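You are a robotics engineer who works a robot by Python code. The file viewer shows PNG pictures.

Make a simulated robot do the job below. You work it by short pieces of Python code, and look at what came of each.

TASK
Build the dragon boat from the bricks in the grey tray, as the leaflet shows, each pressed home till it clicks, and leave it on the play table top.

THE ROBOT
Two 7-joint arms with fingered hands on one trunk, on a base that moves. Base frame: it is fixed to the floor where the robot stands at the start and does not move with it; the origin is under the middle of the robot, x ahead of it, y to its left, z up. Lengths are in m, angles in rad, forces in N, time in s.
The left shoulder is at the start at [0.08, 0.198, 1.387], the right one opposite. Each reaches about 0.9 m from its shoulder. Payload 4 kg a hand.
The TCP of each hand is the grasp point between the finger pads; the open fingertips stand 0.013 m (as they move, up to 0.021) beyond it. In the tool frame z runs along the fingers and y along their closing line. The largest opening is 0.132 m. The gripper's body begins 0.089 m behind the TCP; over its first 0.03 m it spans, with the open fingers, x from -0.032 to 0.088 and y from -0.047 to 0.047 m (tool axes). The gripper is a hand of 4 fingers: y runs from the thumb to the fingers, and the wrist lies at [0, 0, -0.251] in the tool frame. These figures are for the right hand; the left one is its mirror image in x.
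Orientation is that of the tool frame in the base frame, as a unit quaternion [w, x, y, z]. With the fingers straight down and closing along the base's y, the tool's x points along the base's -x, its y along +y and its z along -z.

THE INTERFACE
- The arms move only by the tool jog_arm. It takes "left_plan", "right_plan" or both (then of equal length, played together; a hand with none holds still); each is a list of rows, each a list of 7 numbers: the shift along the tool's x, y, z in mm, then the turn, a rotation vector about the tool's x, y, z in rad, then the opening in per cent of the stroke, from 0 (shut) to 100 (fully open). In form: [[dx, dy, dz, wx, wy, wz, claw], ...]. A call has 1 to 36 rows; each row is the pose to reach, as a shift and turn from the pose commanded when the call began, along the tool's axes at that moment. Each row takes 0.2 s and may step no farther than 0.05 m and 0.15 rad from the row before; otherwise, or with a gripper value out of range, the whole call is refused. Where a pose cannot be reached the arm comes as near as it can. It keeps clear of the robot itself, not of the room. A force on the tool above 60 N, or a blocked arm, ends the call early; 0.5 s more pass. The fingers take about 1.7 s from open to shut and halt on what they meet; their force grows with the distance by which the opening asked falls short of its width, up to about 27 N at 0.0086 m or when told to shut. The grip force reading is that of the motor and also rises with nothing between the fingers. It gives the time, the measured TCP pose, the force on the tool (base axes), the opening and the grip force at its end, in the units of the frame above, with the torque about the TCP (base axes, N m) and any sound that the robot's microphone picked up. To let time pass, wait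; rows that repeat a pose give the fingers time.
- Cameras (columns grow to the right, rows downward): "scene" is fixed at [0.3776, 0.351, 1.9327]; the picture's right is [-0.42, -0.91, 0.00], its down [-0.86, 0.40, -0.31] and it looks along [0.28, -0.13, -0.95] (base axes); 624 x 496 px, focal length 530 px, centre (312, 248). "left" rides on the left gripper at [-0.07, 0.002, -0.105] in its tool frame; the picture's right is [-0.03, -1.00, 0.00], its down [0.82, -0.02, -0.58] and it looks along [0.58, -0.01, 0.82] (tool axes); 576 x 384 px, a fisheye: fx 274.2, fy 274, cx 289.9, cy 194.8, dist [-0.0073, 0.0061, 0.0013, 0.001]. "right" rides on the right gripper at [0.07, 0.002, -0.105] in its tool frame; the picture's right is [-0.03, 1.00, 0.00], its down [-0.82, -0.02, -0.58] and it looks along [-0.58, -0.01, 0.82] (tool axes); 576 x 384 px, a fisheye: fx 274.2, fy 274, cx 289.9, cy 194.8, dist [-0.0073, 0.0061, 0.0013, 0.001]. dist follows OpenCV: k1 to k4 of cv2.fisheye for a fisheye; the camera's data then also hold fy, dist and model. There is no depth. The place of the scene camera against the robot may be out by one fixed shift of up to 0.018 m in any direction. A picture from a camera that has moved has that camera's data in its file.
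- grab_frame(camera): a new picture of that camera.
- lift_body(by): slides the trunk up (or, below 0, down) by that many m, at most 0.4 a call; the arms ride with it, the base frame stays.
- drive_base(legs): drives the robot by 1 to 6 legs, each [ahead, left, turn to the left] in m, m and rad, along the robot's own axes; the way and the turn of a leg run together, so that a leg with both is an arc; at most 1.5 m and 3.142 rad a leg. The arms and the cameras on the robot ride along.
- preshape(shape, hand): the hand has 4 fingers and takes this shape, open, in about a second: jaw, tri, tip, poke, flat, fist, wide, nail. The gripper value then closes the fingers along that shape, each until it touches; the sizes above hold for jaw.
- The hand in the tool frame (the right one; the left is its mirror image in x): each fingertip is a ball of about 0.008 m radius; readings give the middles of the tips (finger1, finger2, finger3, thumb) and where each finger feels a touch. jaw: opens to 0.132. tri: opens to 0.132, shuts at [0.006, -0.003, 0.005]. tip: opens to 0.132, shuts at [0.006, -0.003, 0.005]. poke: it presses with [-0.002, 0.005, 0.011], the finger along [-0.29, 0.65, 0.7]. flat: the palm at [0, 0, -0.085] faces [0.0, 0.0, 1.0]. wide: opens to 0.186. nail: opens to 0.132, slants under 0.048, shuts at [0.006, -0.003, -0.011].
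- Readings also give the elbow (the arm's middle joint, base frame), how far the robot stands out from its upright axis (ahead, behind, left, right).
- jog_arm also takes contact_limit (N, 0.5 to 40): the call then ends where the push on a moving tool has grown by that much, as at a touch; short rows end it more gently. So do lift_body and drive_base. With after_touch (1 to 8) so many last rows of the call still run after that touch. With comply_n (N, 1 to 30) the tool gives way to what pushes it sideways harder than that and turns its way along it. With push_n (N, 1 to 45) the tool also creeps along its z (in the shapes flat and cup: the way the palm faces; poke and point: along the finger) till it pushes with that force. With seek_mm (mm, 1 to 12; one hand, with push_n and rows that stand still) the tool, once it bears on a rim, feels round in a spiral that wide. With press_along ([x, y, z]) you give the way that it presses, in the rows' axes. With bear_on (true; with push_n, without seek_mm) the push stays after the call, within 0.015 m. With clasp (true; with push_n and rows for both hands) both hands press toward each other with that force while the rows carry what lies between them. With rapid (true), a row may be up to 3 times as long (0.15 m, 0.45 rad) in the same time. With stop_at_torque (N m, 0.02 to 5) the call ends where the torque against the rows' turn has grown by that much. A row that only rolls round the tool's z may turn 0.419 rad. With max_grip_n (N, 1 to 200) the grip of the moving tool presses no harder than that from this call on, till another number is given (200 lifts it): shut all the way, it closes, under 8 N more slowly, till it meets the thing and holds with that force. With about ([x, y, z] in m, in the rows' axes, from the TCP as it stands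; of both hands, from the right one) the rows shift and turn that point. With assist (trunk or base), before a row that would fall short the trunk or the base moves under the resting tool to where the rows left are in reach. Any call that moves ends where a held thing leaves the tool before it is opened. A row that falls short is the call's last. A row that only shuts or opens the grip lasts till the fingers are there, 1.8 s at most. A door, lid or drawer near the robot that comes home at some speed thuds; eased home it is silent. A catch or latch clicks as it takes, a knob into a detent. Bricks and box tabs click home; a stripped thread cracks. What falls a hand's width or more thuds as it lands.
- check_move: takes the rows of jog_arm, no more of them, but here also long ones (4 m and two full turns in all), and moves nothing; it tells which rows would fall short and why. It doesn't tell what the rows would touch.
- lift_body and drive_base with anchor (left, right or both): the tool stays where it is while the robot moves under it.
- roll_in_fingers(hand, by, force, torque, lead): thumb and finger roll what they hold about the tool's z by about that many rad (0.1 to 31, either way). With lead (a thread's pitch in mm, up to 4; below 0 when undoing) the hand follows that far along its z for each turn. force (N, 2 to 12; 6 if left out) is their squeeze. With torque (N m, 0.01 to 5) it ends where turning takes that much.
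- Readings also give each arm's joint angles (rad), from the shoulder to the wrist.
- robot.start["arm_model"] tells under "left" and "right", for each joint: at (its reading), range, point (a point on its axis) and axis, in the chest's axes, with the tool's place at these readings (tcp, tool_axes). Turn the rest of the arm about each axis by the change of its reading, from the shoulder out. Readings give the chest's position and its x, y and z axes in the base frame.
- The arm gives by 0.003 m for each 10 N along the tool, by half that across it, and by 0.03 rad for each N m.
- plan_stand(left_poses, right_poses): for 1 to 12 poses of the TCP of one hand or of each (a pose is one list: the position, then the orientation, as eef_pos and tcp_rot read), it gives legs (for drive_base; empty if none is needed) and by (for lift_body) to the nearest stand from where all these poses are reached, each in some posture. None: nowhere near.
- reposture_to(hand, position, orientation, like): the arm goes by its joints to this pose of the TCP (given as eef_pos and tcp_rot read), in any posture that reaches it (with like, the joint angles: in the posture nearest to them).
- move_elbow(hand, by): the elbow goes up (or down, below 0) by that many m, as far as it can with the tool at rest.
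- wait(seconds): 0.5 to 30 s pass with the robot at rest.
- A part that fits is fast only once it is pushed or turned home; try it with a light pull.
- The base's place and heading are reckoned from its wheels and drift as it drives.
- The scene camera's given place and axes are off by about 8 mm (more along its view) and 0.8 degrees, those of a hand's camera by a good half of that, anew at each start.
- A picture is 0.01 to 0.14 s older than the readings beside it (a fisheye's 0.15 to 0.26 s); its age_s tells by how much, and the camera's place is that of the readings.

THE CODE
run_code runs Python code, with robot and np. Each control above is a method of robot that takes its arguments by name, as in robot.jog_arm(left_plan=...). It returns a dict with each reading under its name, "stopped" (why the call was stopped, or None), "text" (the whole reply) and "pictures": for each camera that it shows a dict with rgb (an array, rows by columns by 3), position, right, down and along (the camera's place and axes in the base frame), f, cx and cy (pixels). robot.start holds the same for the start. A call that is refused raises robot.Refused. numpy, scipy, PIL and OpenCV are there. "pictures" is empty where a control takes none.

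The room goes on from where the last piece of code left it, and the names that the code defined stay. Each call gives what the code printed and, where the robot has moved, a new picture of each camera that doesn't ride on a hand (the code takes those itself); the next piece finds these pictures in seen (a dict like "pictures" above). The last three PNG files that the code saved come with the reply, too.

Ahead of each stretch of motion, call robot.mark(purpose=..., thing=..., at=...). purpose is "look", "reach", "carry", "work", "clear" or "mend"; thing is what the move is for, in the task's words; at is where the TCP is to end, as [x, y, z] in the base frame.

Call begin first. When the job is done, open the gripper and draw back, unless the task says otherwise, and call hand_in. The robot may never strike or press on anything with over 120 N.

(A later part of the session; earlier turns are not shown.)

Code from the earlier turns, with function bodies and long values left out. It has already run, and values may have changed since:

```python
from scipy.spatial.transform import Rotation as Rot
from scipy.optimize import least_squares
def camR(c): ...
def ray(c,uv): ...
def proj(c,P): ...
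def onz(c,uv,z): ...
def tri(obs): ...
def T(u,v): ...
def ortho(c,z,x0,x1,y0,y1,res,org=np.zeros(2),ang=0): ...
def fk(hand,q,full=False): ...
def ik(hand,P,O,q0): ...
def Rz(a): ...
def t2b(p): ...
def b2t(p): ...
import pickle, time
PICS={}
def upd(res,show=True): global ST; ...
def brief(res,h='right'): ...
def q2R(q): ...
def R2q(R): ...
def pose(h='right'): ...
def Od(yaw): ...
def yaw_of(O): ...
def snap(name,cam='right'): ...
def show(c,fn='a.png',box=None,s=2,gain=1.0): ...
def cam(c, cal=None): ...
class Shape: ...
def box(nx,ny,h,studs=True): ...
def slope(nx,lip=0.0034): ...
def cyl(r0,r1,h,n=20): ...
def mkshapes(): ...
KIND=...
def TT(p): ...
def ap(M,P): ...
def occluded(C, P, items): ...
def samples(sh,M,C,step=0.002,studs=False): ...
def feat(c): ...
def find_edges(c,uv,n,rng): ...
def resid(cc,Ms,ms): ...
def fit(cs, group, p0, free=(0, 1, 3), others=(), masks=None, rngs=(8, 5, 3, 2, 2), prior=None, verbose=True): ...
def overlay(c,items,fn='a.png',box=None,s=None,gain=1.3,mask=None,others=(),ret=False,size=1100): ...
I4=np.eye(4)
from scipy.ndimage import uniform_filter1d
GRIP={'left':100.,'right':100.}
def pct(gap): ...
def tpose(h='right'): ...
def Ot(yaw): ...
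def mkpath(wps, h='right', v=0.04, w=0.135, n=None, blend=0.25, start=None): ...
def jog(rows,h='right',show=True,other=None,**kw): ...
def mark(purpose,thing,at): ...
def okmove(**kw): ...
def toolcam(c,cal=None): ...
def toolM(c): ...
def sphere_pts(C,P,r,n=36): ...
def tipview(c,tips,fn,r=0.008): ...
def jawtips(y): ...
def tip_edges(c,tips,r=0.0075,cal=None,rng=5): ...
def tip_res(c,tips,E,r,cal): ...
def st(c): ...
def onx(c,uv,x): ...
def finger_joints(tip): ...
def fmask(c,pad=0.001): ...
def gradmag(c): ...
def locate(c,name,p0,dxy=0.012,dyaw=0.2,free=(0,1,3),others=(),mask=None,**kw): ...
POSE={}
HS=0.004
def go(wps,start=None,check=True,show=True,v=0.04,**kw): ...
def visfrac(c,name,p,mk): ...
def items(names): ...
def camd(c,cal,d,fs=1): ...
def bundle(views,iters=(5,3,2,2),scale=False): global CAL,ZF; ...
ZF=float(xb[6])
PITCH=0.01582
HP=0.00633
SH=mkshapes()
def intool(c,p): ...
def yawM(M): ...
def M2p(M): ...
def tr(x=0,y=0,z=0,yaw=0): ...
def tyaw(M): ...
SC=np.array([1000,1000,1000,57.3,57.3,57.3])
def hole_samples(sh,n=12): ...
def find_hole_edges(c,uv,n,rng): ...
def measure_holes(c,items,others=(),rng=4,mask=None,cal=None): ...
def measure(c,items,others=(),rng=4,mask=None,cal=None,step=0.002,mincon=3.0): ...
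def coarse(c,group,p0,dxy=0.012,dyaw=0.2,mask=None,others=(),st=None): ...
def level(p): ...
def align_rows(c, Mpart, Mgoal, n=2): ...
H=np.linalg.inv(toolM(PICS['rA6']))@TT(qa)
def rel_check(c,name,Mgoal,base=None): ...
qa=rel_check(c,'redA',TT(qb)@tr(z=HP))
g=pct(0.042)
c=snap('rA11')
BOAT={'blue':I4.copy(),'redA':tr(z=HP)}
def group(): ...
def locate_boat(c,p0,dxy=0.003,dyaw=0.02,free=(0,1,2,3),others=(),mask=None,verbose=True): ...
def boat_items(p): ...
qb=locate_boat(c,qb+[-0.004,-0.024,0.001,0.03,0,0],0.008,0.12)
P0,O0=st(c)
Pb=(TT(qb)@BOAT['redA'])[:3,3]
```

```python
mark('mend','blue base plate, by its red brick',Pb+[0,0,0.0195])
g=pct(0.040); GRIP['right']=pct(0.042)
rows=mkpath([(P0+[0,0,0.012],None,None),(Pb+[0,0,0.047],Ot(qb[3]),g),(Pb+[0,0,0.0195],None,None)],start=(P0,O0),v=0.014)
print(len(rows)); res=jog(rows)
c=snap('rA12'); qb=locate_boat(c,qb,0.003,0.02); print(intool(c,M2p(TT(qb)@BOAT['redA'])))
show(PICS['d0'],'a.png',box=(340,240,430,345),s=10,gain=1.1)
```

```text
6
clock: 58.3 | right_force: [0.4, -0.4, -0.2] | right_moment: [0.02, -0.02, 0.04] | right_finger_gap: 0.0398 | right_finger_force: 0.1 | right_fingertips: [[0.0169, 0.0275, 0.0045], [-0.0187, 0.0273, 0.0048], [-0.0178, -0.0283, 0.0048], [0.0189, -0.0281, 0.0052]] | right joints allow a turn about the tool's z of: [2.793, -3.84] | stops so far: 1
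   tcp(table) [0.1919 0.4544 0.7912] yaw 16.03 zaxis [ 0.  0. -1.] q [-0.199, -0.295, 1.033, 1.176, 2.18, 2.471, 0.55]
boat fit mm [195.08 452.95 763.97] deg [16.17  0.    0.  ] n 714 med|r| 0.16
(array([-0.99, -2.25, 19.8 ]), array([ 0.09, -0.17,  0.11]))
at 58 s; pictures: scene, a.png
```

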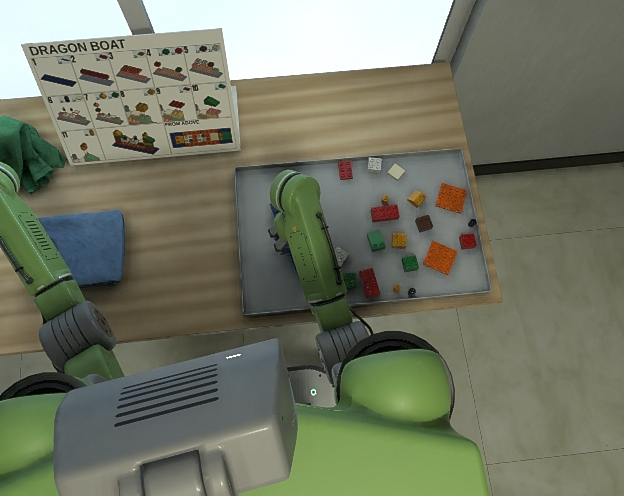

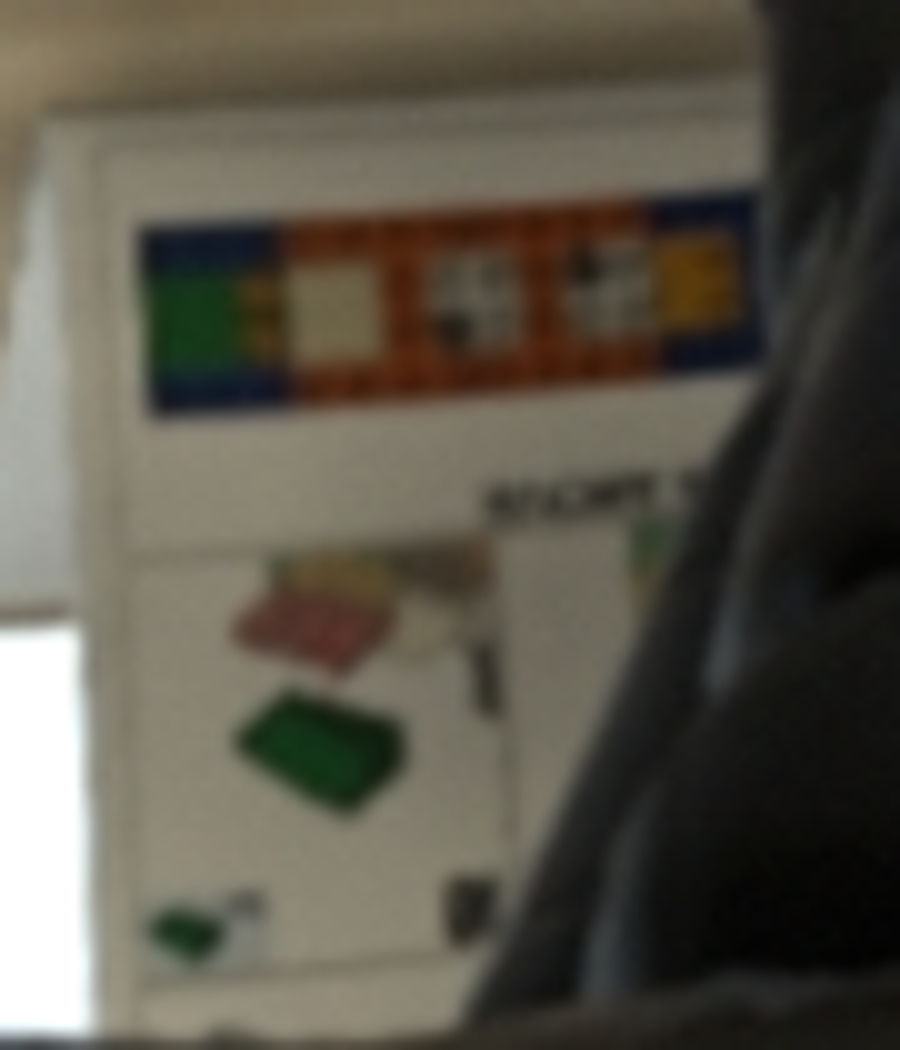

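```python
res=jog([[-1,-2.2,0.5,0,0,0,g],[-1,-2.2,0.5,0,0,0,0],[-1,-2.2,0.5,0,0,0,0],[-1,-2.2,0.5,0,0,0,0]],max_grip_n=18)
mark('carry','blue base plate',[0.19,0.69,ZF+HP+0.019])
P0,O0=tpose()
res=go([(P0+[0,0,0.05],None,None)],v=0.016)
c=snap('car0'); qb=locate_boat(c,qb+[0,0,0.05,0,0,0],0.004,0.08); qb=locate_boat(c,qb,0,free=(0,1,2,3,4,5)); print(intool(c,M2p(TT(qb)@BOAT['redA'])))
overlay(c,boat_items(qb),'a.png',gain=1.5,box=(0,0,576,384))
```

```text
clock: 59.5 | right_force: [-0.3, 0.7, -0.4] | right_mean force: [-0.1, -0.2, 0.38] | right_moment: [0.01, 0.02, -0.01] | right_finger_gap: 0.0274 | right_finger_force: 17.6 | right_fingertips: [[0.0182, 0.0209, 0.0048], [-0.0182, 0.0204, 0.0049], [-0.0172, -0.0215, 0.0045], [0.0183, -0.0211, 0.0045]] | right_touch: [[0.0183, 0.016, 0.0052], [-0.018, 0.0164, 0.0051], [-0.0181, -0.016, 0.0047], [0.018, -0.0159, 0.0049]] | right joints allow a turn about the tool's z of: [2.793, -3.84] | stops so far: 1
   tcp(table) [0.1936 0.4542 0.7891] yaw 16.03 zaxis [ 0.  0. -1.] q [-0.194, -0.288, 1.028, 1.173, 2.185, 2.466, 0.55]
clock: 60.8 | right_force: [0.6, 0.1, -0.4] | right_moment: [-0.02, 0.01, 0.0] | right_finger_gap: 0.0274 | right_finger_force: 18.0 | right_fingertips: [[0.0182, 0.0209, 0.0048], [-0.0182, 0.0204, 0.0049], [-0.0172, -0.0215, 0.0045], [0.0183, -0.0211, 0.0045]] | right_touch: [[0.0174, 0.016, 0.0054], [-0.0179, 0.0156, 0.0038], [-0.0191, -0.0165, 0.0061], [0.0181, -0.0162, 0.005]] | right joints allow a turn about the tool's z of: [2.793, -3.665] | stops so far: 1
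   tcp(table) [0.1914 0.454  0.8397] yaw 16.03 zaxis [ 0.  0. -1.] q [-0.197, -0.342, 1.237, 1.1, 2.037, 2.651, 0.403]
boat fit mm [192.17 453.53 814.91] deg [15.9  0.   0. ] n 608 med|r| 0.26
boat fit mm [192.36 453.56 814.51] deg [15.9   0.05 -0.45] n 611 med|r| 0.21
(array([ 0.73,  0.51, 18.62]), array([ 0.19, -0.48,  0.36]))
at 61 s; pictures: scene, a.png
```

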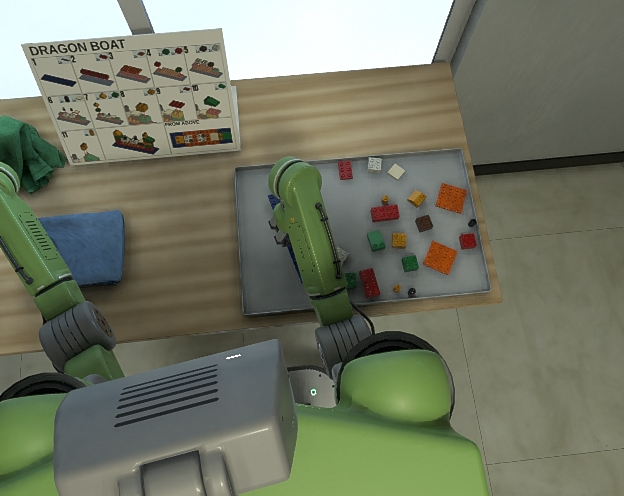

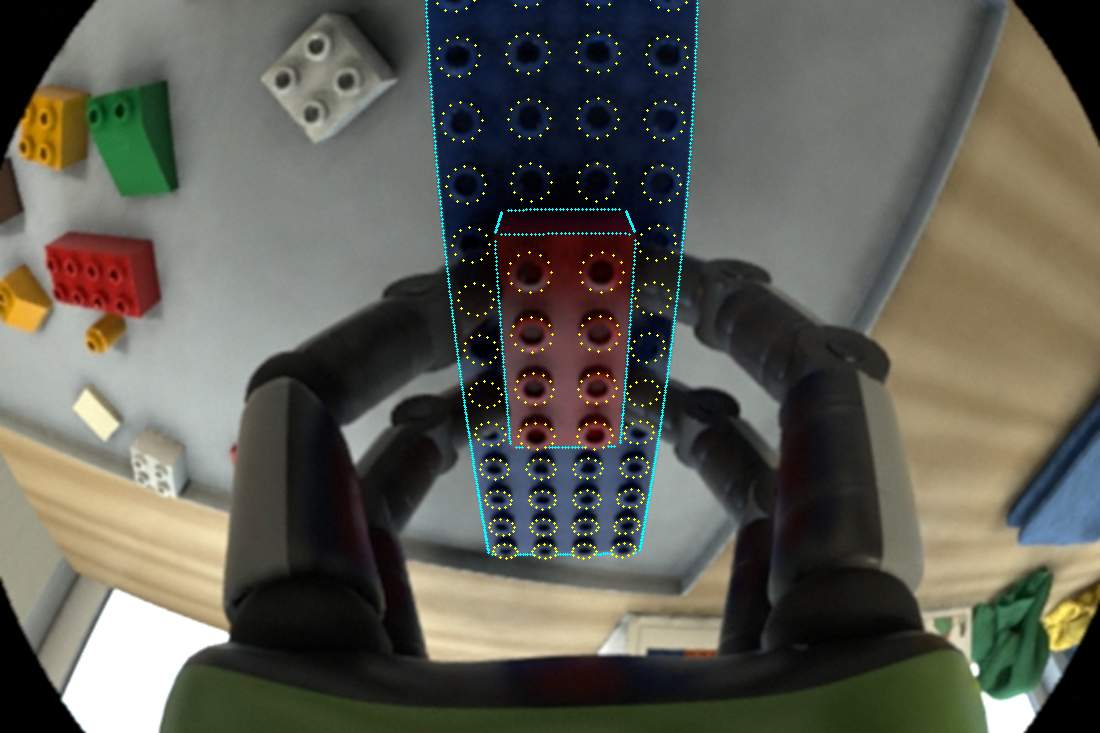

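```python
Hb=np.linalg.inv(toolM(c))@TT(qb)
Mt=tr(0.19,0.69,ZF+0.004,0)@np.linalg.inv(Hb); yw=tyaw(Mt); P0,O0=st(c)
res=go([([Mt[0,3],Mt[1,3]-0.01,P0[2]],Ot(yw),None),(Mt[:3,3],None,None)],start=(P0,O0),v=0.03)
c=snap('car1'); show(c,'b.png',gain=1.2)
res=jog([[0,0,2,0,0,0,0],[0,0,3,0,0,0,0]]+[[0,0,3,0,0,0,0]]*3,push_n=2)
c=snap('car2'); qb=locate_boat(c,M2p(toolM(c)@Hb),0.003,0.02); print(intool(c,M2p(TT(qb)@BOAT['redA'])))
overlay(c,boat_items(qb),'a.png',gain=1.5,box=(0,0,576,384))
```

```text
clock: 63.5 | right_force: [-0.3, -1.2, -1.9] | right_moment: [0.01, 0.02, 0.0] | right_finger_gap: 0.0273 | right_finger_force: 18.4 | right_fingertips: [[0.0182, 0.0209, 0.0048], [-0.0182, 0.0204, 0.0049], [-0.0172, -0.0215, 0.0045], [0.0185, -0.02, 0.0054]] | right_touch: [[0.0191, 0.0161, 0.0046], [-0.0181, 0.0152, 0.005], [-0.0181, -0.0154, 0.0049], [0.0183, -0.0158, 0.0049]] | right joints allow a turn about the tool's z of: [1.745, -4.538] | stops so far: 1
   tcp(table) [0.1918 0.6903 0.7923] yaw 0.26 zaxis [-0.0062 -0.001  -1.    ] q [-0.677, 0.276, 0.585, 0.993, 2.257, 2.365, 1.382]
clock: 64.9 | right_force: [0.1, -0.8, -0.6] | right_mean force: [0.1, -0.15, -0.44] | right_moment: [0.0, 0.0, 0.01] | right_finger_gap: 0.0273 | right_finger_force: 17.8 | right_fingertips: [[0.0182, 0.0209, 0.0048], [-0.0182, 0.0204, 0.0049], [-0.0172, -0.0215, 0.0045], [0.0185, -0.02, 0.0054]] | right_touch: [[0.0176, 0.0166, 0.0049], [-0.0182, 0.0158, 0.0039], [-0.0181, -0.0162, 0.0053], [0.0183, -0.0165, 0.0052]] | right joints allow a turn about the tool's z of: [1.571, -4.538] | stops so far: 1
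   tcp(table) [0.1917 0.6902 0.7854] yaw 0.26 zaxis [-0.0082 -0.0007 -1.    ] q [-0.677, 0.281, 0.562, 0.997, 2.278, 2.335, 1.403]
boat fit mm [191.05 690.07 759.49] deg [ 0.11 -0.37 -0.08] n 625 med|r| 0.17
(array([ 0.73,  0.5 , 18.52]), array([ 0.19, -0.48,  0.35]))
at 65 s; pictures: scene, b.png, a.png
```

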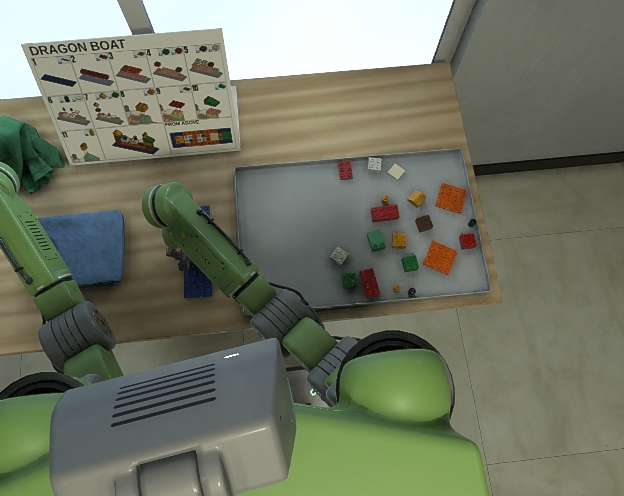

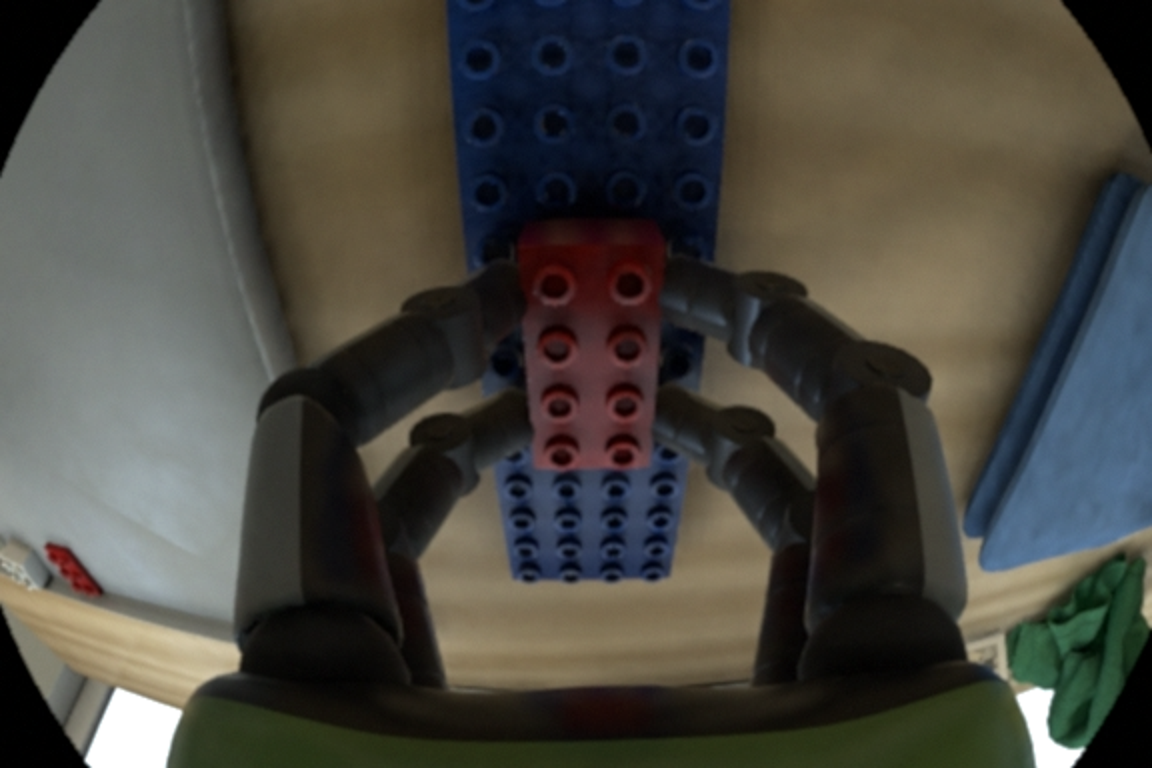

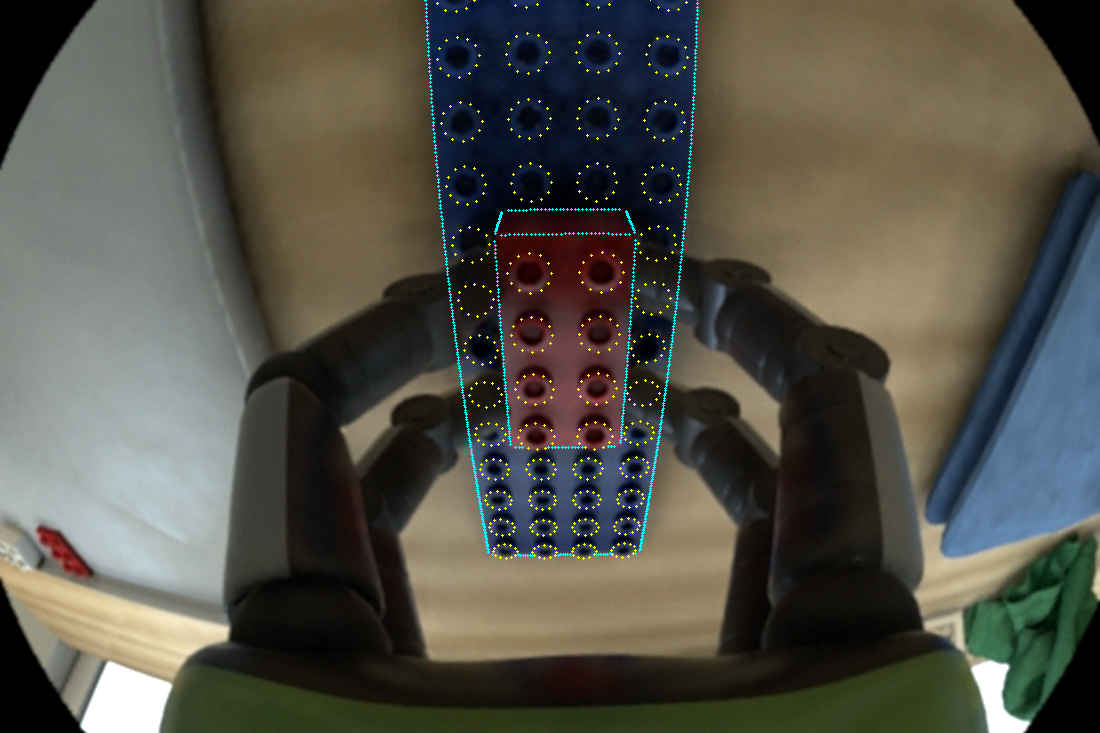

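```python
res=jog([[0,0,1,0,0,0,0]]*4,push_n=4)
c=snap('car3'); qb=locate_boat(c,level(M2p(toolM(c)@Hb)),0.003,0.02); print(intool(c,M2p(TT(qb)@BOAT['redA'])))
```

```text
clock: 65.9 | right_force: [0.1, -0.6, 3.7] | right_mean force: [-0.91, -0.75, 3.96] | right_moment: [0.0, 0.04, 0.0] | right_finger_gap: 0.0273 | right_finger_force: 18.0 | right_fingertips: [[0.0183, 0.0214, 0.0031], [-0.0182, 0.0204, 0.0049], [-0.0179, -0.0209, 0.004], [0.0185, -0.02, 0.0054]] | right_touch: [[0.0175, 0.0158, 0.0042], [-0.0185, 0.0149, 0.005], [-0.0183, -0.0167, 0.0046], [0.0177, -0.0157, 0.0045]] | right joints allow a turn about the tool's z of: [1.571, -4.712] | stops so far: 1
   tcp(table) [0.1918 0.69   0.7849] yaw 0.14 zaxis [-0.0062 -0.001  -1.    ] q [-0.675, 0.281, 0.559, 0.997, 2.281, 2.33, 1.405]
boat fit mm [192.66 692.32 761.01] deg [0.11 0.   0.  ] n 627 med|r| 0.18
(array([ 0.78,  0.45, 18.27]), array([-0.15, -0.35,  0.33]))
at 66 s; pictures: scene
```

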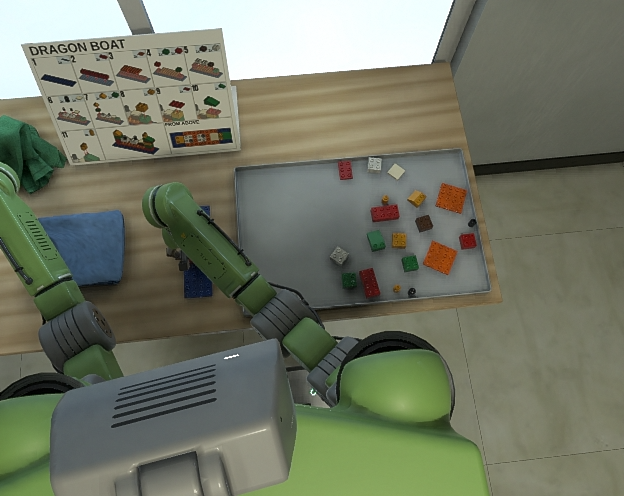

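```python
ZT=0.760; BP=level(qb); BP[2]=ZT
def mkpath(wps,h='right',v=0.04,w=0.135,n=None,blend=0.25,start=None):
    # wps: (P table, O table or None, grip % or None[, speed per row])
    P0,O0=tpose(h) if start is None else start
    Ps=[P0];Os=[O0];Gs=[GRIP[h]];Vs=[]
    for wp in wps:
        P,O,g=wp[:3]; Vs.append(wp[3] if len(wp)>3 else v)
        Ps.append(np.array(P,float)); Os.append(Os[-1] if O is None else O); Gs.append(Gs[-1] if g is None else g)
    L=[max(np.linalg.norm(Ps[i+1]-Ps[i])/Vs[i],Rot.from_matrix(Os[i].T@Os[i+1]).magnitude()/w,1e-3) for i in range(len(Ps)-1)]
    s=np.r_[0,np.cumsum(L)]; tot=s[-1]
    k=int(min(1.5,max(0.3,tot*blend))/0.02)|1
    ss=np.arange(-k*0.01,tot+k*0.01+0.02,0.02); sc=np.clip(ss,0,tot)
    RV=[np.zeros(3)]
    for O in Os[1:]:
        rv=Rot.from_matrix(O0.T@O).as_rotvec(); a=np.linalg.norm(rv)
        if a>1e-6:
            alt=rv*(1-2*np.pi/a)
            if np.linalg.norm(alt-RV[-1])<np.linalg.norm(rv-RV[-1]): rv=alt
        RV.append(rv)
    X=np.c_[np.array(Ps),np.array(RV),np.array(Gs)]
    D=np.stack([np.interp(sc,s,X[:,j]) for j in range(7)],1); D[:,:6]=uniform_filter1d(D[:,:6],k,axis=0,mode='nearest')
    if n is None: n=int(np.ceil(ss[-1]-ss[0]))
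    idx=np.linspace(0,len(D)-1,n+1)[1:]
    R=np.stack([np.interp(idx,np.arange(len(D)),D[:,j]) for j in range(7)],1); R[-1]=X[-1]
    return [[*((O0.T@(r[:3]-P0))*1000),*r[3:6],float(np.clip(r[6],0,100))] for r in R]
def travel(P,O,g=None,zs=0.83,start=None,pre=None,dry=False,**kw):
    P0,O0=tpose() if start is None else start; P=np.array(P,float)
    wps=list(pre or []); Pa=np.array(wps[-1][0]) if wps else P0
    if Pa[2]<zs-0.002: wps.append(([Pa[0],Pa[1],zs],None,None,0.022))
    z2=max(zs,P[2]); wps.append(([P[0],P[1],z2],O,g,0.044))
    if P[2]<z2-0.001: wps.append((P,None,None,0.016))
    rows=mkpath(wps,start=(P0,O0))
    ok=okmove(right_plan=rows)
    if dry: return ok,rows
    assert ok
    return jog(rows,**kw)
def release(gap,up=2.5):
    g=pct(gap); return jog([[0,0,-up,0,0,0,GRIP['right']],[0,0,-up,0,0,0,g]],show=False)
for k in('redB','coneA','redC','greenA','coneB'): print(k,POSE[k])
mark('clear','blue base plate',st(c)[0]+[0,0,0.05])
release(0.042)
pp=POSE['redB']; Pg=ap(TT(pp),[0.005,0,0]); yw=pp[3]
mark('reach','red 2x4 brick',Pg+[0,0,0.019])
res=travel(Pg+[0,0,0.058],Ot(yw),pct(0.039),zs=0.825)
c=snap('rB0'); pp=locate(c,'redB',pp,0.006,0.06,free=(0,1,2,3)); pc=locate(c,'coneA',POSE['coneA'],0.006,0,free=(0,1))
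print(intool(c,pp),intool(c,pc)); overlay(c,[(SH['24'],TT(pp)),(SH['rnd'],TT(pc))],'a.png',gain=1.4,box=(100,0,480,330))
```

```text
redB [ 0.2433  0.2406  0.7635 -1.5152  0.      0.    ]
coneA [ 0.2783  0.2357  0.7635 -1.445   0.      0.    ]
redC [0.075  0.2982 0.7635 0.1699 0.     0.    ]
greenA [ 0.0856  0.3444  0.7635 -1.5668  0.      0.    ]
coneB [ 0.0569  0.2375  0.7635 -0.7281  0.      0.    ]
clock: 71.2 | right_force: [-0.3, 0.6, -0.2] | right_moment: [-0.02, -0.02, 0.0] | right_finger_gap: 0.0404 | right_finger_force: 0.0 | right_fingertips: [[0.0165, 0.0272, 0.0049], [-0.018, 0.0269, 0.005], [-0.0181, -0.0284, 0.0056], [0.019, -0.0278, 0.0051]] | right joints allow a turn about the tool's z of: [1.396, -5.061] | stops so far: 1
   tcp(table) [0.2418 0.2357 0.821 ] yaw -87.16 zaxis [ 0.0048  0.0036 -1.    ] q [0.328, 0.099, 0.663, 1.251, 2.007, 2.691, 1.648]
redB fit mm [240.26 242.32 762.88] deg [-86.82   0.     0.  ] n 209 med|r| 0.16
coneA fit mm [281.41 240.65 763.49] deg [-82.79   0.     0.  ] n 6 med|r| 0.48
(array([ 4.75, -0.43, 56.91]), array([ 0.17, -0.37, -0.03])) (array([ 0.83, 40.57, 56.39]), array([ 0.18, -0.36, -4.05]))
at 71 s; pictures: scene, a.png
```

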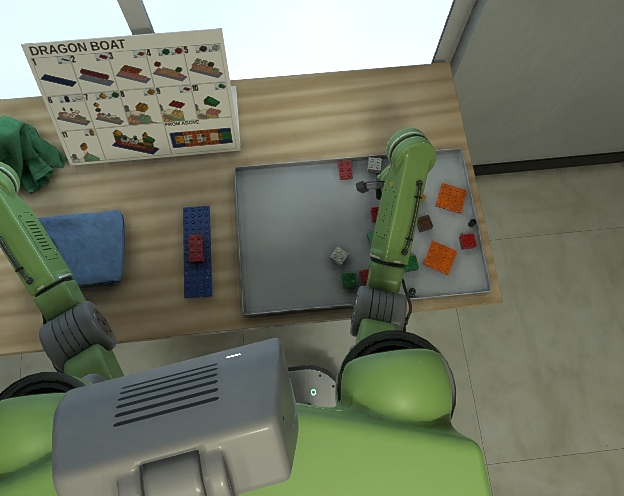

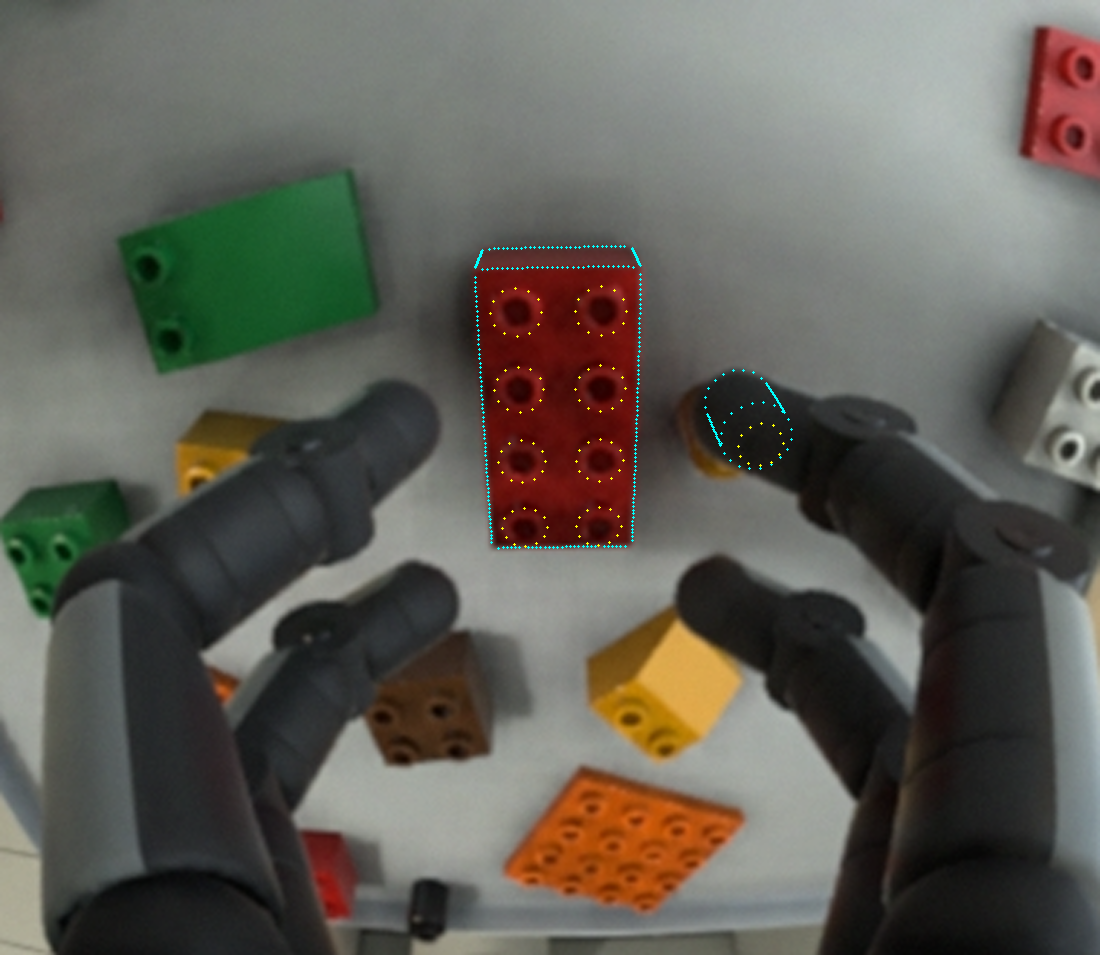

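```python
def descend(c,P,O,g=None,v=0.011,show=False):
    P0,O0=st(c); P=np.array(P,float)
    rows=mkpath([([P[0],P[1],P0[2]-0.3*(P0[2]-P[2])],O,g,v),(P,None,None,v)],start=(P0,O0))
    assert okmove(right_plan=rows); return jog(rows+[rows[-1]],show=show)
def grip(n,extra=2): return jog([[0,0,0,0,0,0,0]]*(1+extra),max_grip_n=n)
res=descend(c,ap(TT(pp),[0.0065,0,0.0195]),Ot(pp[3]))
c=snap('rB1'); pp=locate(c,'redB',pp,0.003,0.02,free=(0,1,2,3)); print(intool(c,pp))
res=grip(27)
c=snap('rB2'); pp=locate(c,'redB',pp,0.003,0.08,free=(0,1,2,3)); print(intool(c,pp))
overlay(c,[(SH['24'],TT(pp))],'a.png',gain=1.4,box=(150,40,450,300),size=800)
```

```text
redB fit mm [241.17 242.8  761.53] deg [-87.02   0.     0.  ] n 203 med|r| 0.2
(array([ 6.77,  0.12, 21.09]), array([-0.04,  0.18,  0.14]))
clock: 74.1 | right_force: [-1.4, -1.5, 9.2] | right_mean force: [-0.87, 0.34, 5.21] | right_moment: [0.14, -0.02, 0.06] | right_finger_gap: 0.0161 | right_finger_force: 26.8 | right_fingertips: [[0.0179, 0.0193, 0.0054], [-0.0182, 0.0195, 0.0053], [-0.0186, -0.0162, 0.0057], [0.0179, -0.0162, 0.0052]] | right_touch: [[0.0176, 0.0178, 0.0061], [-0.018, 0.0178, 0.005], [-0.0175, -0.0136, 0.0057], [0.0177, -0.0134, 0.0059]] | right joints allow a turn about the tool's z of: [1.222, -5.061] | stops so far: 1
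   tcp(table) [0.2417 0.234  0.7877] yaw -87.0 zaxis [ 0.0008 -0.0044 -1.    ] q [0.325, 0.143, 0.506, 1.299, 2.131, 2.532, 1.778]
redB fit mm [244.24 242.34 760.86] deg [-86.35   0.     0.  ] n 132 med|r| 0.17
(array([ 6.41,  2.44, 25.42]), array([ 0.12,  0.24, -0.51]))
at 74 s; pictures: scene, a.png
```

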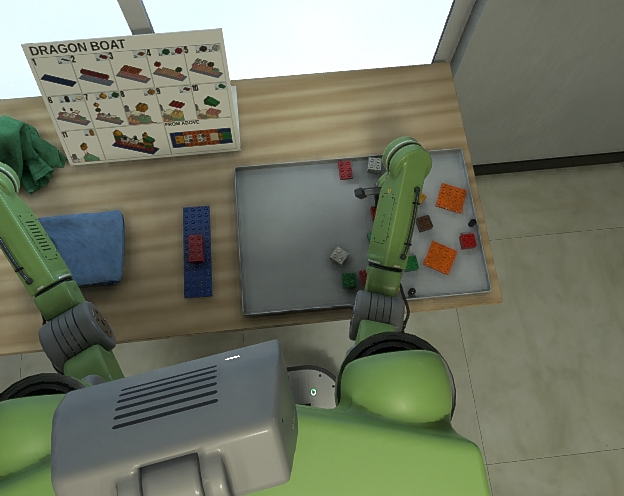

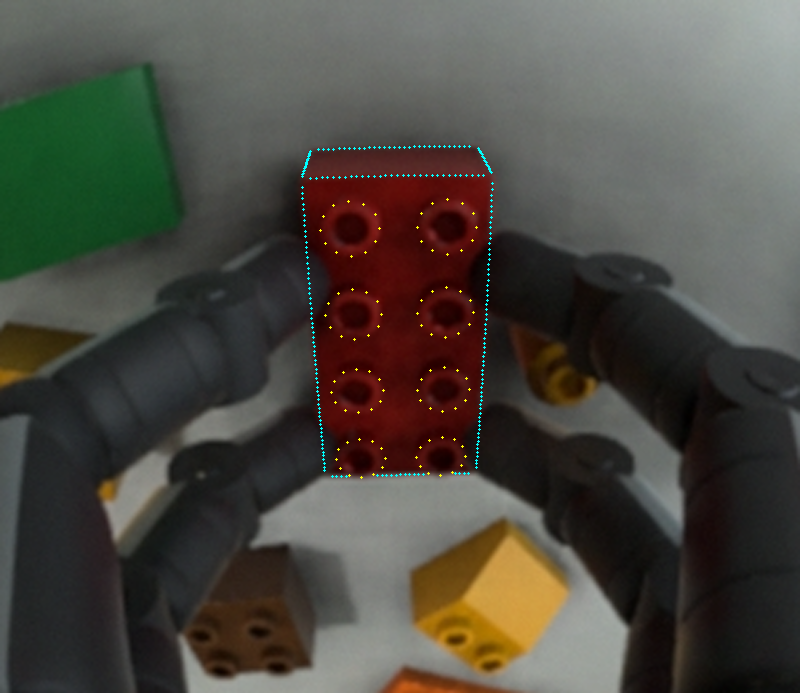

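```python
res=upd(robot.wait(seconds=0.5))
c=snap('rB3'); pp=locate(c,'redB',pp,0.003,0.08,free=(0,1,2,3)); print(intool(c,pp))
overlay(c,[(SH['24'],TT(pp))],'a.png',gain=1.8,box=(200,70,400,250),size=900)
```

```text
clock: 74.6 | right_force: [-0.4, -0.2, 1.5] | right_mean force: [-0.5, 0.81, 5.36] | right_moment: [0.02, 0.02, 0.02] | right_finger_gap: 0.0162 | right_finger_force: 27.1 | right_fingertips: [[0.0179, 0.0198, 0.006], [-0.0182, 0.0195, 0.0053], [-0.017, -0.0145, 0.0049], [0.0181, -0.0152, 0.0049]] | stops so far: 1
   tcp(table) [0.2419 0.2341 0.7842] yaw -87.0 zaxis [-0.0016 -0.0012 -1.    ] q [0.326, 0.143, 0.501, 1.299, 2.138, 2.524, 1.784]
redB fit mm [245.12 243.31 761.74] deg [-86.25   0.     0.  ] n 127 med|r| 0.17
(array([ 6.22,  3.2 , 22.14]), array([ 0.08,  0.06, -0.57]))
at 75 s; pictures: scene, a.png
```

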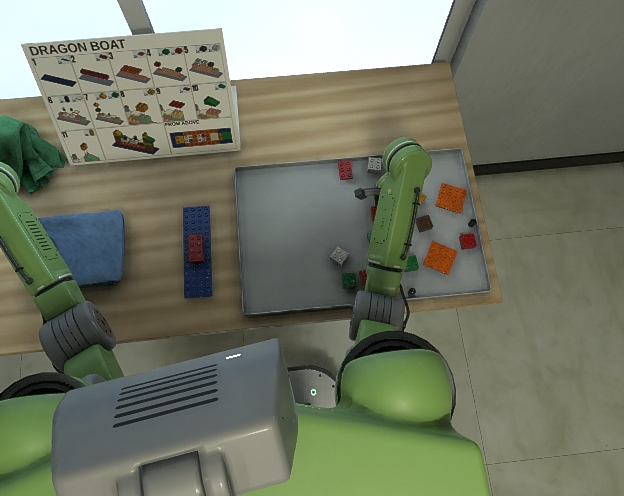

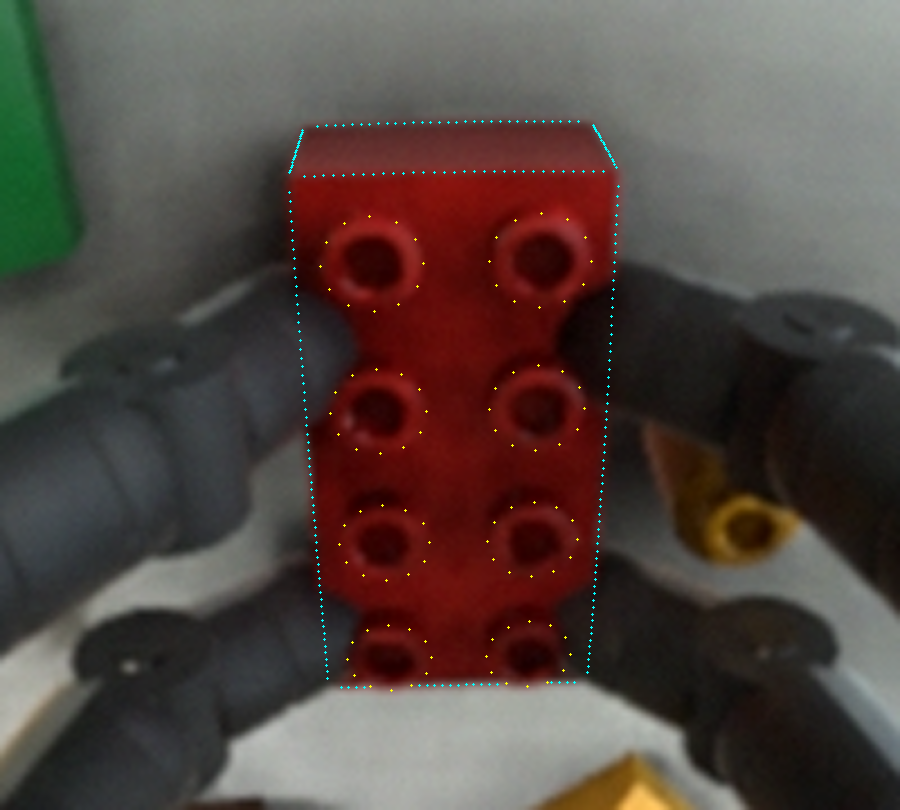

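```python
def cell(col0,n,row=1.5,z=0,yaw=0): return tr((col0+(n-1)/2-6.5)*PITCH,(row-1.5)*PITCH,z,yaw)
GOAL={'redA':cell(5,4,z=HP),'redB':cell(9,4,z=HP),'redC':cell(1,4,z=HP)}
def carry(name,c,p,off=(0,0,0.012),zs=0.83,yaw_add=0):
    global H
    H=np.linalg.inv(toolM(c))@TT(level(p))
    Mt=TT(BP)@tr(*off)@GOAL[name]@tr(yaw=yaw_add)@np.linalg.inv(H)
    print('target yaw',round(np.degrees(tyaw(Mt)),1))
    return travel(Mt[:3,3],Ot(tyaw(Mt)),None,zs=zs,start=st(c))
def look(name,tag,dxy=0.003,dyaw=0.06,tilt=True,view=True,bdxy=0.004,fn='a.png',box=(170,40,430,290),size=900):
    global H,BPc,QP
    c=snap(tag); sh=SH[KIND[name]]; p=M2p(toolM(c)@H); rnd=sh.rnd
    mk=fmask(c)
    p=coarse(c,[(sh,I4)],p,dxy,0 if rnd else dyaw,mask=mk)
    p=fit(c,[(sh,I4)],p,free=(0,1,2) if rnd else (0,1,2,3),rngs=(3,2),masks=mk,verbose=False)
    print(name,end=' ')
    p=fit(c,[(sh,I4)],p,free=((0,1,2,4,5) if rnd else (0,1,2,3,4,5)) if tilt else ((0,1,2) if rnd else (0,1,2,3)),rngs=(3,2,2),masks=mk,prior=[1,1,1,1,0.05,0.05])
    b=locate_boat(c,BP,bdxy,0.02,others=[(sh,TT(p))],mask=mk)
    H=np.linalg.inv(toolM(c))@TT(p); BPc=b; QP=p
    print('   off goal',(M2p(np.linalg.inv(TT(b)@GOAL[name])@TT(p))*SC).round(2),'in tool',intool(c,p))
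    if view: overlay(c,boat_items(b)+[(sh,TT(p))],fn,gain=1.6,box=box,size=size)
    return c
mark('carry','red 2x4 brick',(TT(BP)@GOAL['redB'])[:3,3]+[0,0,0.02])
pp[2]+=0.001
res=carry('redB',c,pp,off=(0.005,0,0.012))
c=look('redB','rB4')
```

```text
target yaw -0.5
clock: 78.8 | right_force: [0.5, 0.4, -0.5] | right_moment: [0.01, 0.0, 0.0] | right_finger_gap: 0.0162 | right_finger_force: 26.7 | right_fingertips: [[0.0179, 0.0198, 0.006], [-0.0182, 0.0195, 0.0053], [-0.017, -0.0145, 0.0049], [0.0179, -0.0137, 0.0049]] | right_touch: [[0.0184, 0.0193, 0.0061], [-0.0183, 0.0184, 0.0063], [-0.0183, -0.0132, 0.0069], [0.0171, -0.0133, 0.005]] | right joints allow a turn about the tool's z of: [1.571, -4.538] | stops so far: 1
   tcp(table) [0.2681 0.686  0.7967] yaw -0.57 zaxis [-0.001  -0.0059 -1.    ] q [-0.583, 0.613, 0.272, 0.894, 2.342, 2.225, 1.396]
redB fit mm [261.41 688.25 777.39] deg [-0.37 -1.43  0.81] n 116 med|r| 0.16
boat fit mm [192.01 690.48 759.85] deg [0.13 0.   0.  ] n 265 med|r| 0.25
   off goal [ 6.12 -2.4  11.21 -0.5  -1.43  0.81] in tool (array([ 6.86,  2.82, 19.11]), array([ 1.06,  0.87, -0.05]))
at 79 s; pictures: scene, a.png
```

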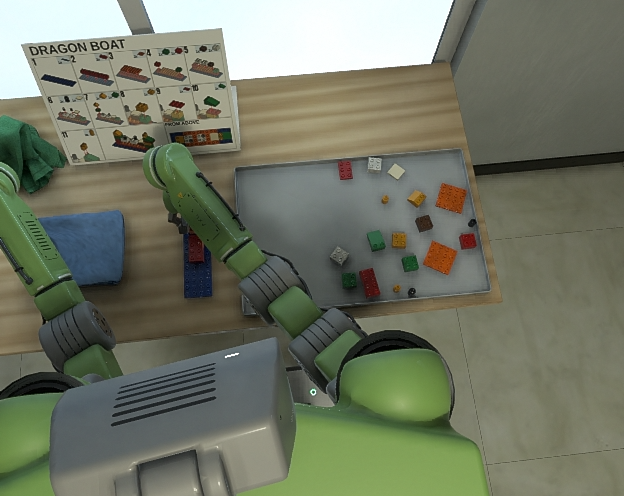

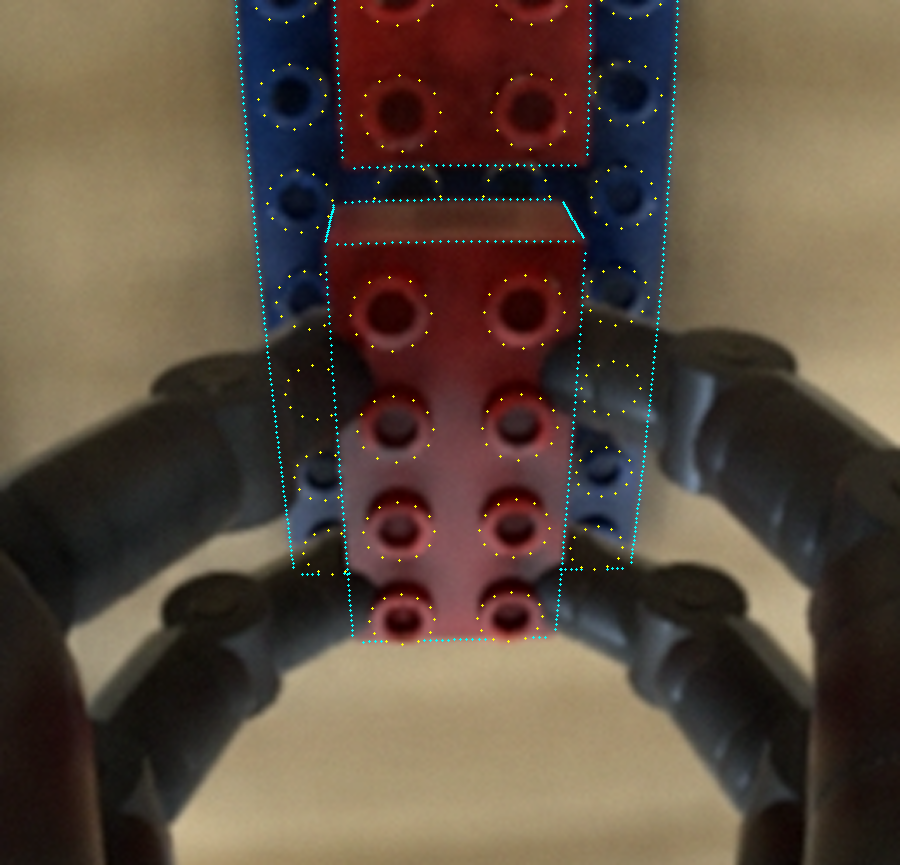

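```python
def align(name,c,z=None,dx=0,dy=0,n=3,show=False):
    z=HS+0.001 if z is None else z
    Mg=TT(BPc)@tr(dx,dy,z)@GOAL[name]; Mp=TT(QP)
    if SH[KIND[name]].rnd: Mg=tr(*Mg[:3,3],yawM(Mp))
    rows,P=align_rows(c,Mp,Mg,n); return jog(rows,show=show)
res=align('redB',c,dx=0.0003)
c=look('redB','rB5',view=False)
```

```text
redB fit mm [256.2  690.76 771.77] deg [ 0.1  -1.17  0.42] n 116 med|r| 0.18
boat fit mm [191.14 690.31 758.81] deg [-0.08  0.    0.  ] n 292 med|r| 0.29
   off goal [ 1.78  0.54  6.63  0.18 -1.17  0.42] in tool (array([ 6.69,  2.97, 19.13]), array([ 0.72,  0.49, -0.18]))
at 80 s; pictures: scene
```

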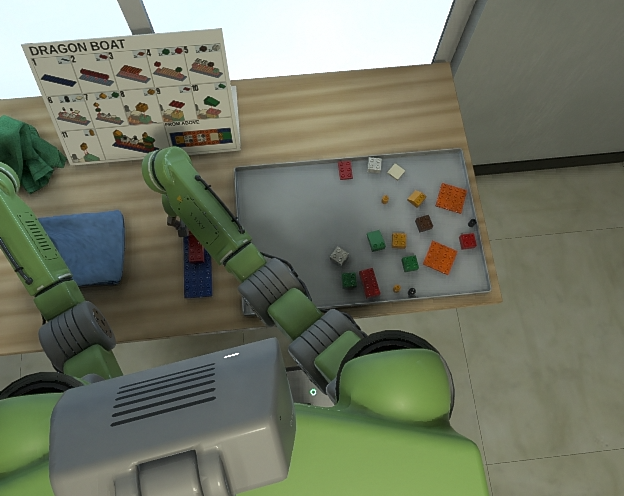

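```python
time.sleep(0.4)
c=look('redB','rB6')
```

```text
redB fit mm [256.96 690.76 771.67] deg [ 0.22 -1.26 -1.  ] n 110 med|r| 0.25
boat fit mm [191.15 690.3  758.8 ] deg [-0.08  0.    0.  ] n 292 med|r| 0.28
   off goal [ 2.53  0.55  6.54  0.29 -1.26 -1.  ] in tool (array([ 5.93,  2.97, 19.24]), array([ 0.81, -0.92, -0.29]))
at 80 s; pictures: a.png
```

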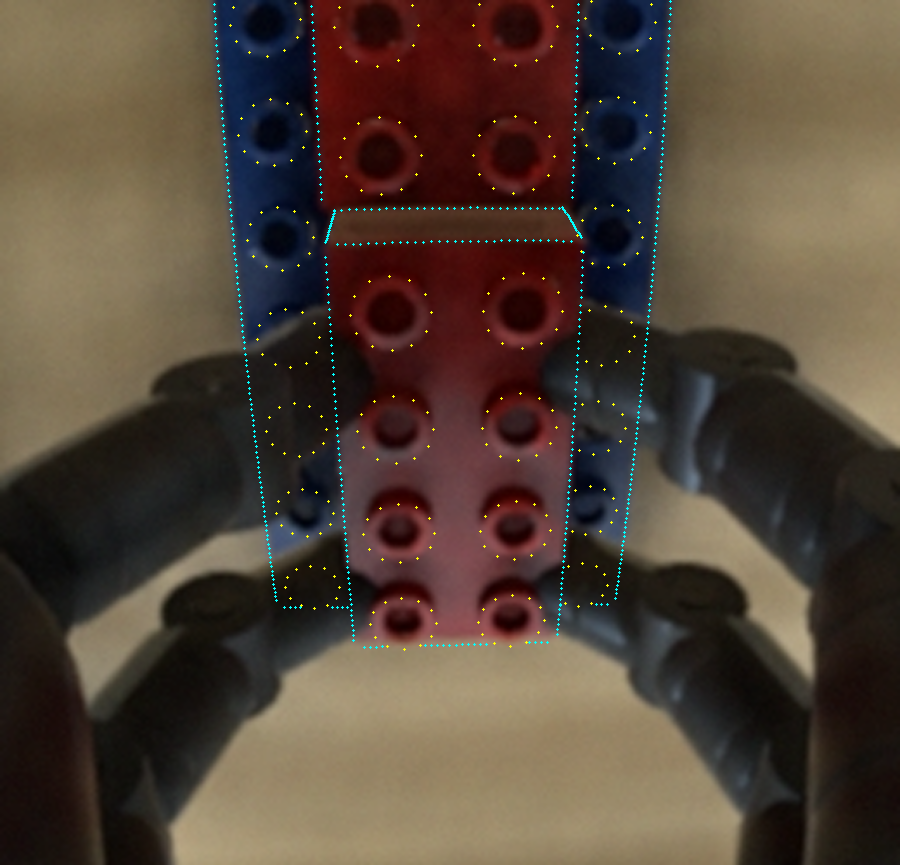

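```python
def shape_fit(sets,fs_free=True):
    data=[]
    for n,p in sets:
        c=PICS[n]; mk=fmask(c); oth=[(SH['24'],TT(QP))] if n in('rB6',) else []
        p=fit(c,group(),p,free=(0,1,2,3,4,5),rngs=(3,2),masks=mk,others=oth,verbose=False)
        data.append((c,p,measure(c,boat_items(p),oth,2,mk)))
    G=group()
    def f(x):
        r=[]
        for i,(c,p,ms) in enumerate(data):
            cc=cam(c); cc['f']*=1+x[3]; cc['fy']*=1+x[3]; cc['cx']+=x[4]*1000; cc['cy']+=x[5]*1000; M=TT(p+x[6+6*i:12+6*i])
            for k,P,q,nn,w in ms:
                sh,L=G[k]; P=P.copy(); hole=P[0,2]>sh.h+0.001; dh=x[0] if sh.h>0.01 else 0
                if hole: P[:,2]+=dh+x[1]
                else:
                    P[:,2]*=1+dh/sh.h; P[:,:2]*=1-x[2]/sh.V[:,:2].max(0)
                r.append(((proj(cc,ap(M@L,P))-q)*nn).sum(1)*w)
        r=np.concatenate(r); s=0.4
        return np.r_[np.sign(r)*s*np.sqrt(np.log1p((r/s)**2)),x[3]/(0.02 if fs_free else 1e-5),x[4:6]/(0.004 if fs_free else 1e-6)]
    s=least_squares(f,np.zeros(6+6*len(data)),x_scale=0.001)
    print('dHB,dHS,dGAP mm',s.x[:3]*1000,'f',s.x[3],'dc',s.x[4:6]*1000,'cost',s.cost,len(s.fun))
    print(np.array([(p+s.x[6+6*i:12+6*i])*SC for i,(c,p,ms) in enumerate(data)]).round(2))
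sets=[('car2',[0.19105,0.69007,0.75949,0.002,0,0]),('rA12',[0.19508,0.45295,0.76397,np.radians(16.17),0,0]),('rA11',[0.19324,0.45542,0.76314,np.radians(16.24),0,0]),('car0',[0.19236,0.45356,0.81451,np.radians(15.9),0,0]),('rB6',BPc)]
shape_fit(sets,False); shape_fit(sets,True)
```

```text
dHB,dHS,dGAP mm [0.2206 0.4953 0.0083] f -2.5372531981332067e-08 dc [0. 0.] cost 37.43803735541044 3023
[[190.95 690.08 759.19   0.11  -0.3   -0.04]
 [195.04 452.9  763.56  16.17  -0.1   -0.1 ]
 [193.21 455.36 762.85  16.22  -0.37   0.01]
 [192.28 453.54 814.16  15.91   0.05  -0.41]
 [191.17 690.26 758.57  -0.05  -0.25  -0.25]]
dHB,dHS,dGAP mm [0.2354 0.459  0.0057] f -0.006609855276708276 dc [0.203  1.1699] cost 36.37557256744518 3023
[[189.88 689.98 759.67   0.09  -0.33   0.11]
 [194.03 452.51 764.03  16.15  -0.18   0.03]
 [191.99 455.06 763.46  16.19  -0.45   0.17]
 [191.28 453.15 814.64  15.89  -0.02  -0.28]
 [190.04 690.19 759.3   -0.06  -0.25   0.06]]
at 80 s; pictures: none, as the robot has not moved
```

```python
HB=0.0192; HS=0.0045; HP=0.0064; SH=mkshapes(); BOAT['redA']=tr(z=HP)
GOAL={'redA':cell(5,4,z=HP),'redB':cell(9,4,z=HP),'redC':cell(1,4,z=HP)}
H=np.linalg.inv(toolM(PICS['rB5']))@TT([0.2562,0.69076,0.7714,0.002,-0.02,0.007])
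for i in range(3): c=look('redB','rB6',view=False,dxy=0.0015)
```

```text
redB fit mm [255.85 690.82 771.57] deg [ 0.09 -1.05  0.73] n 104 med|r| 0.19
boat fit mm [191.08 690.29 758.59] deg [-0.06  0.    0.  ] n 296 med|r| 0.23
   off goal [ 1.49  0.59  6.57  0.15 -1.05  0.73] in tool (array([ 7.04,  3.02, 19.33]), array([ 0.59,  0.81, -0.17]))
redB fit mm [255.83 690.8  771.58] deg [ 0.07 -1.05  0.79] n 101 med|r| 0.17
boat fit mm [191.09 690.29 758.61] deg [-0.05  0.    0.  ] n 294 med|r| 0.22
   off goal [ 1.46  0.57  6.57  0.12 -1.05  0.79] in tool (array([ 7.06,  3.  , 19.32]), array([ 0.6 ,  0.87, -0.15]))
redB fit mm [255.87 690.79 771.53] deg [ 0.09 -1.08  0.74] n 102 med|r| 0.2
boat fit mm [191.09 690.3  758.6 ] deg [-0.06  0.    0.  ] n 294 med|r| 0.22
   off goal [ 1.5   0.57  6.53  0.16 -1.08  0.74] in tool (array([ 7.02,  3.  , 19.37]), array([ 0.63,  0.81, -0.17]))
at 80 s; pictures: none, as the robot has not moved
```

```python
res=align('redB',c,z=HS+0.0002,dx=0.0,n=2)
c=look('redB','rB7',view=False,dxy=0.0015)
```

```text
redB fit mm [253.32 690.04 769.68] deg [ 0.23 -1.09  0.8 ] n 101 med|r| 0.18
boat fit mm [190.04 689.38 758.5 ] deg [0.1 0.  0. ] n 296 med|r| 0.19
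   off goal [ 0.01  0.56  4.78  0.14 -1.09  0.8 ] in tool (array([ 7.15,  2.97, 19.22]), array([ 0.69,  0.87, -0.21]))
at 80 s; pictures: scene
```

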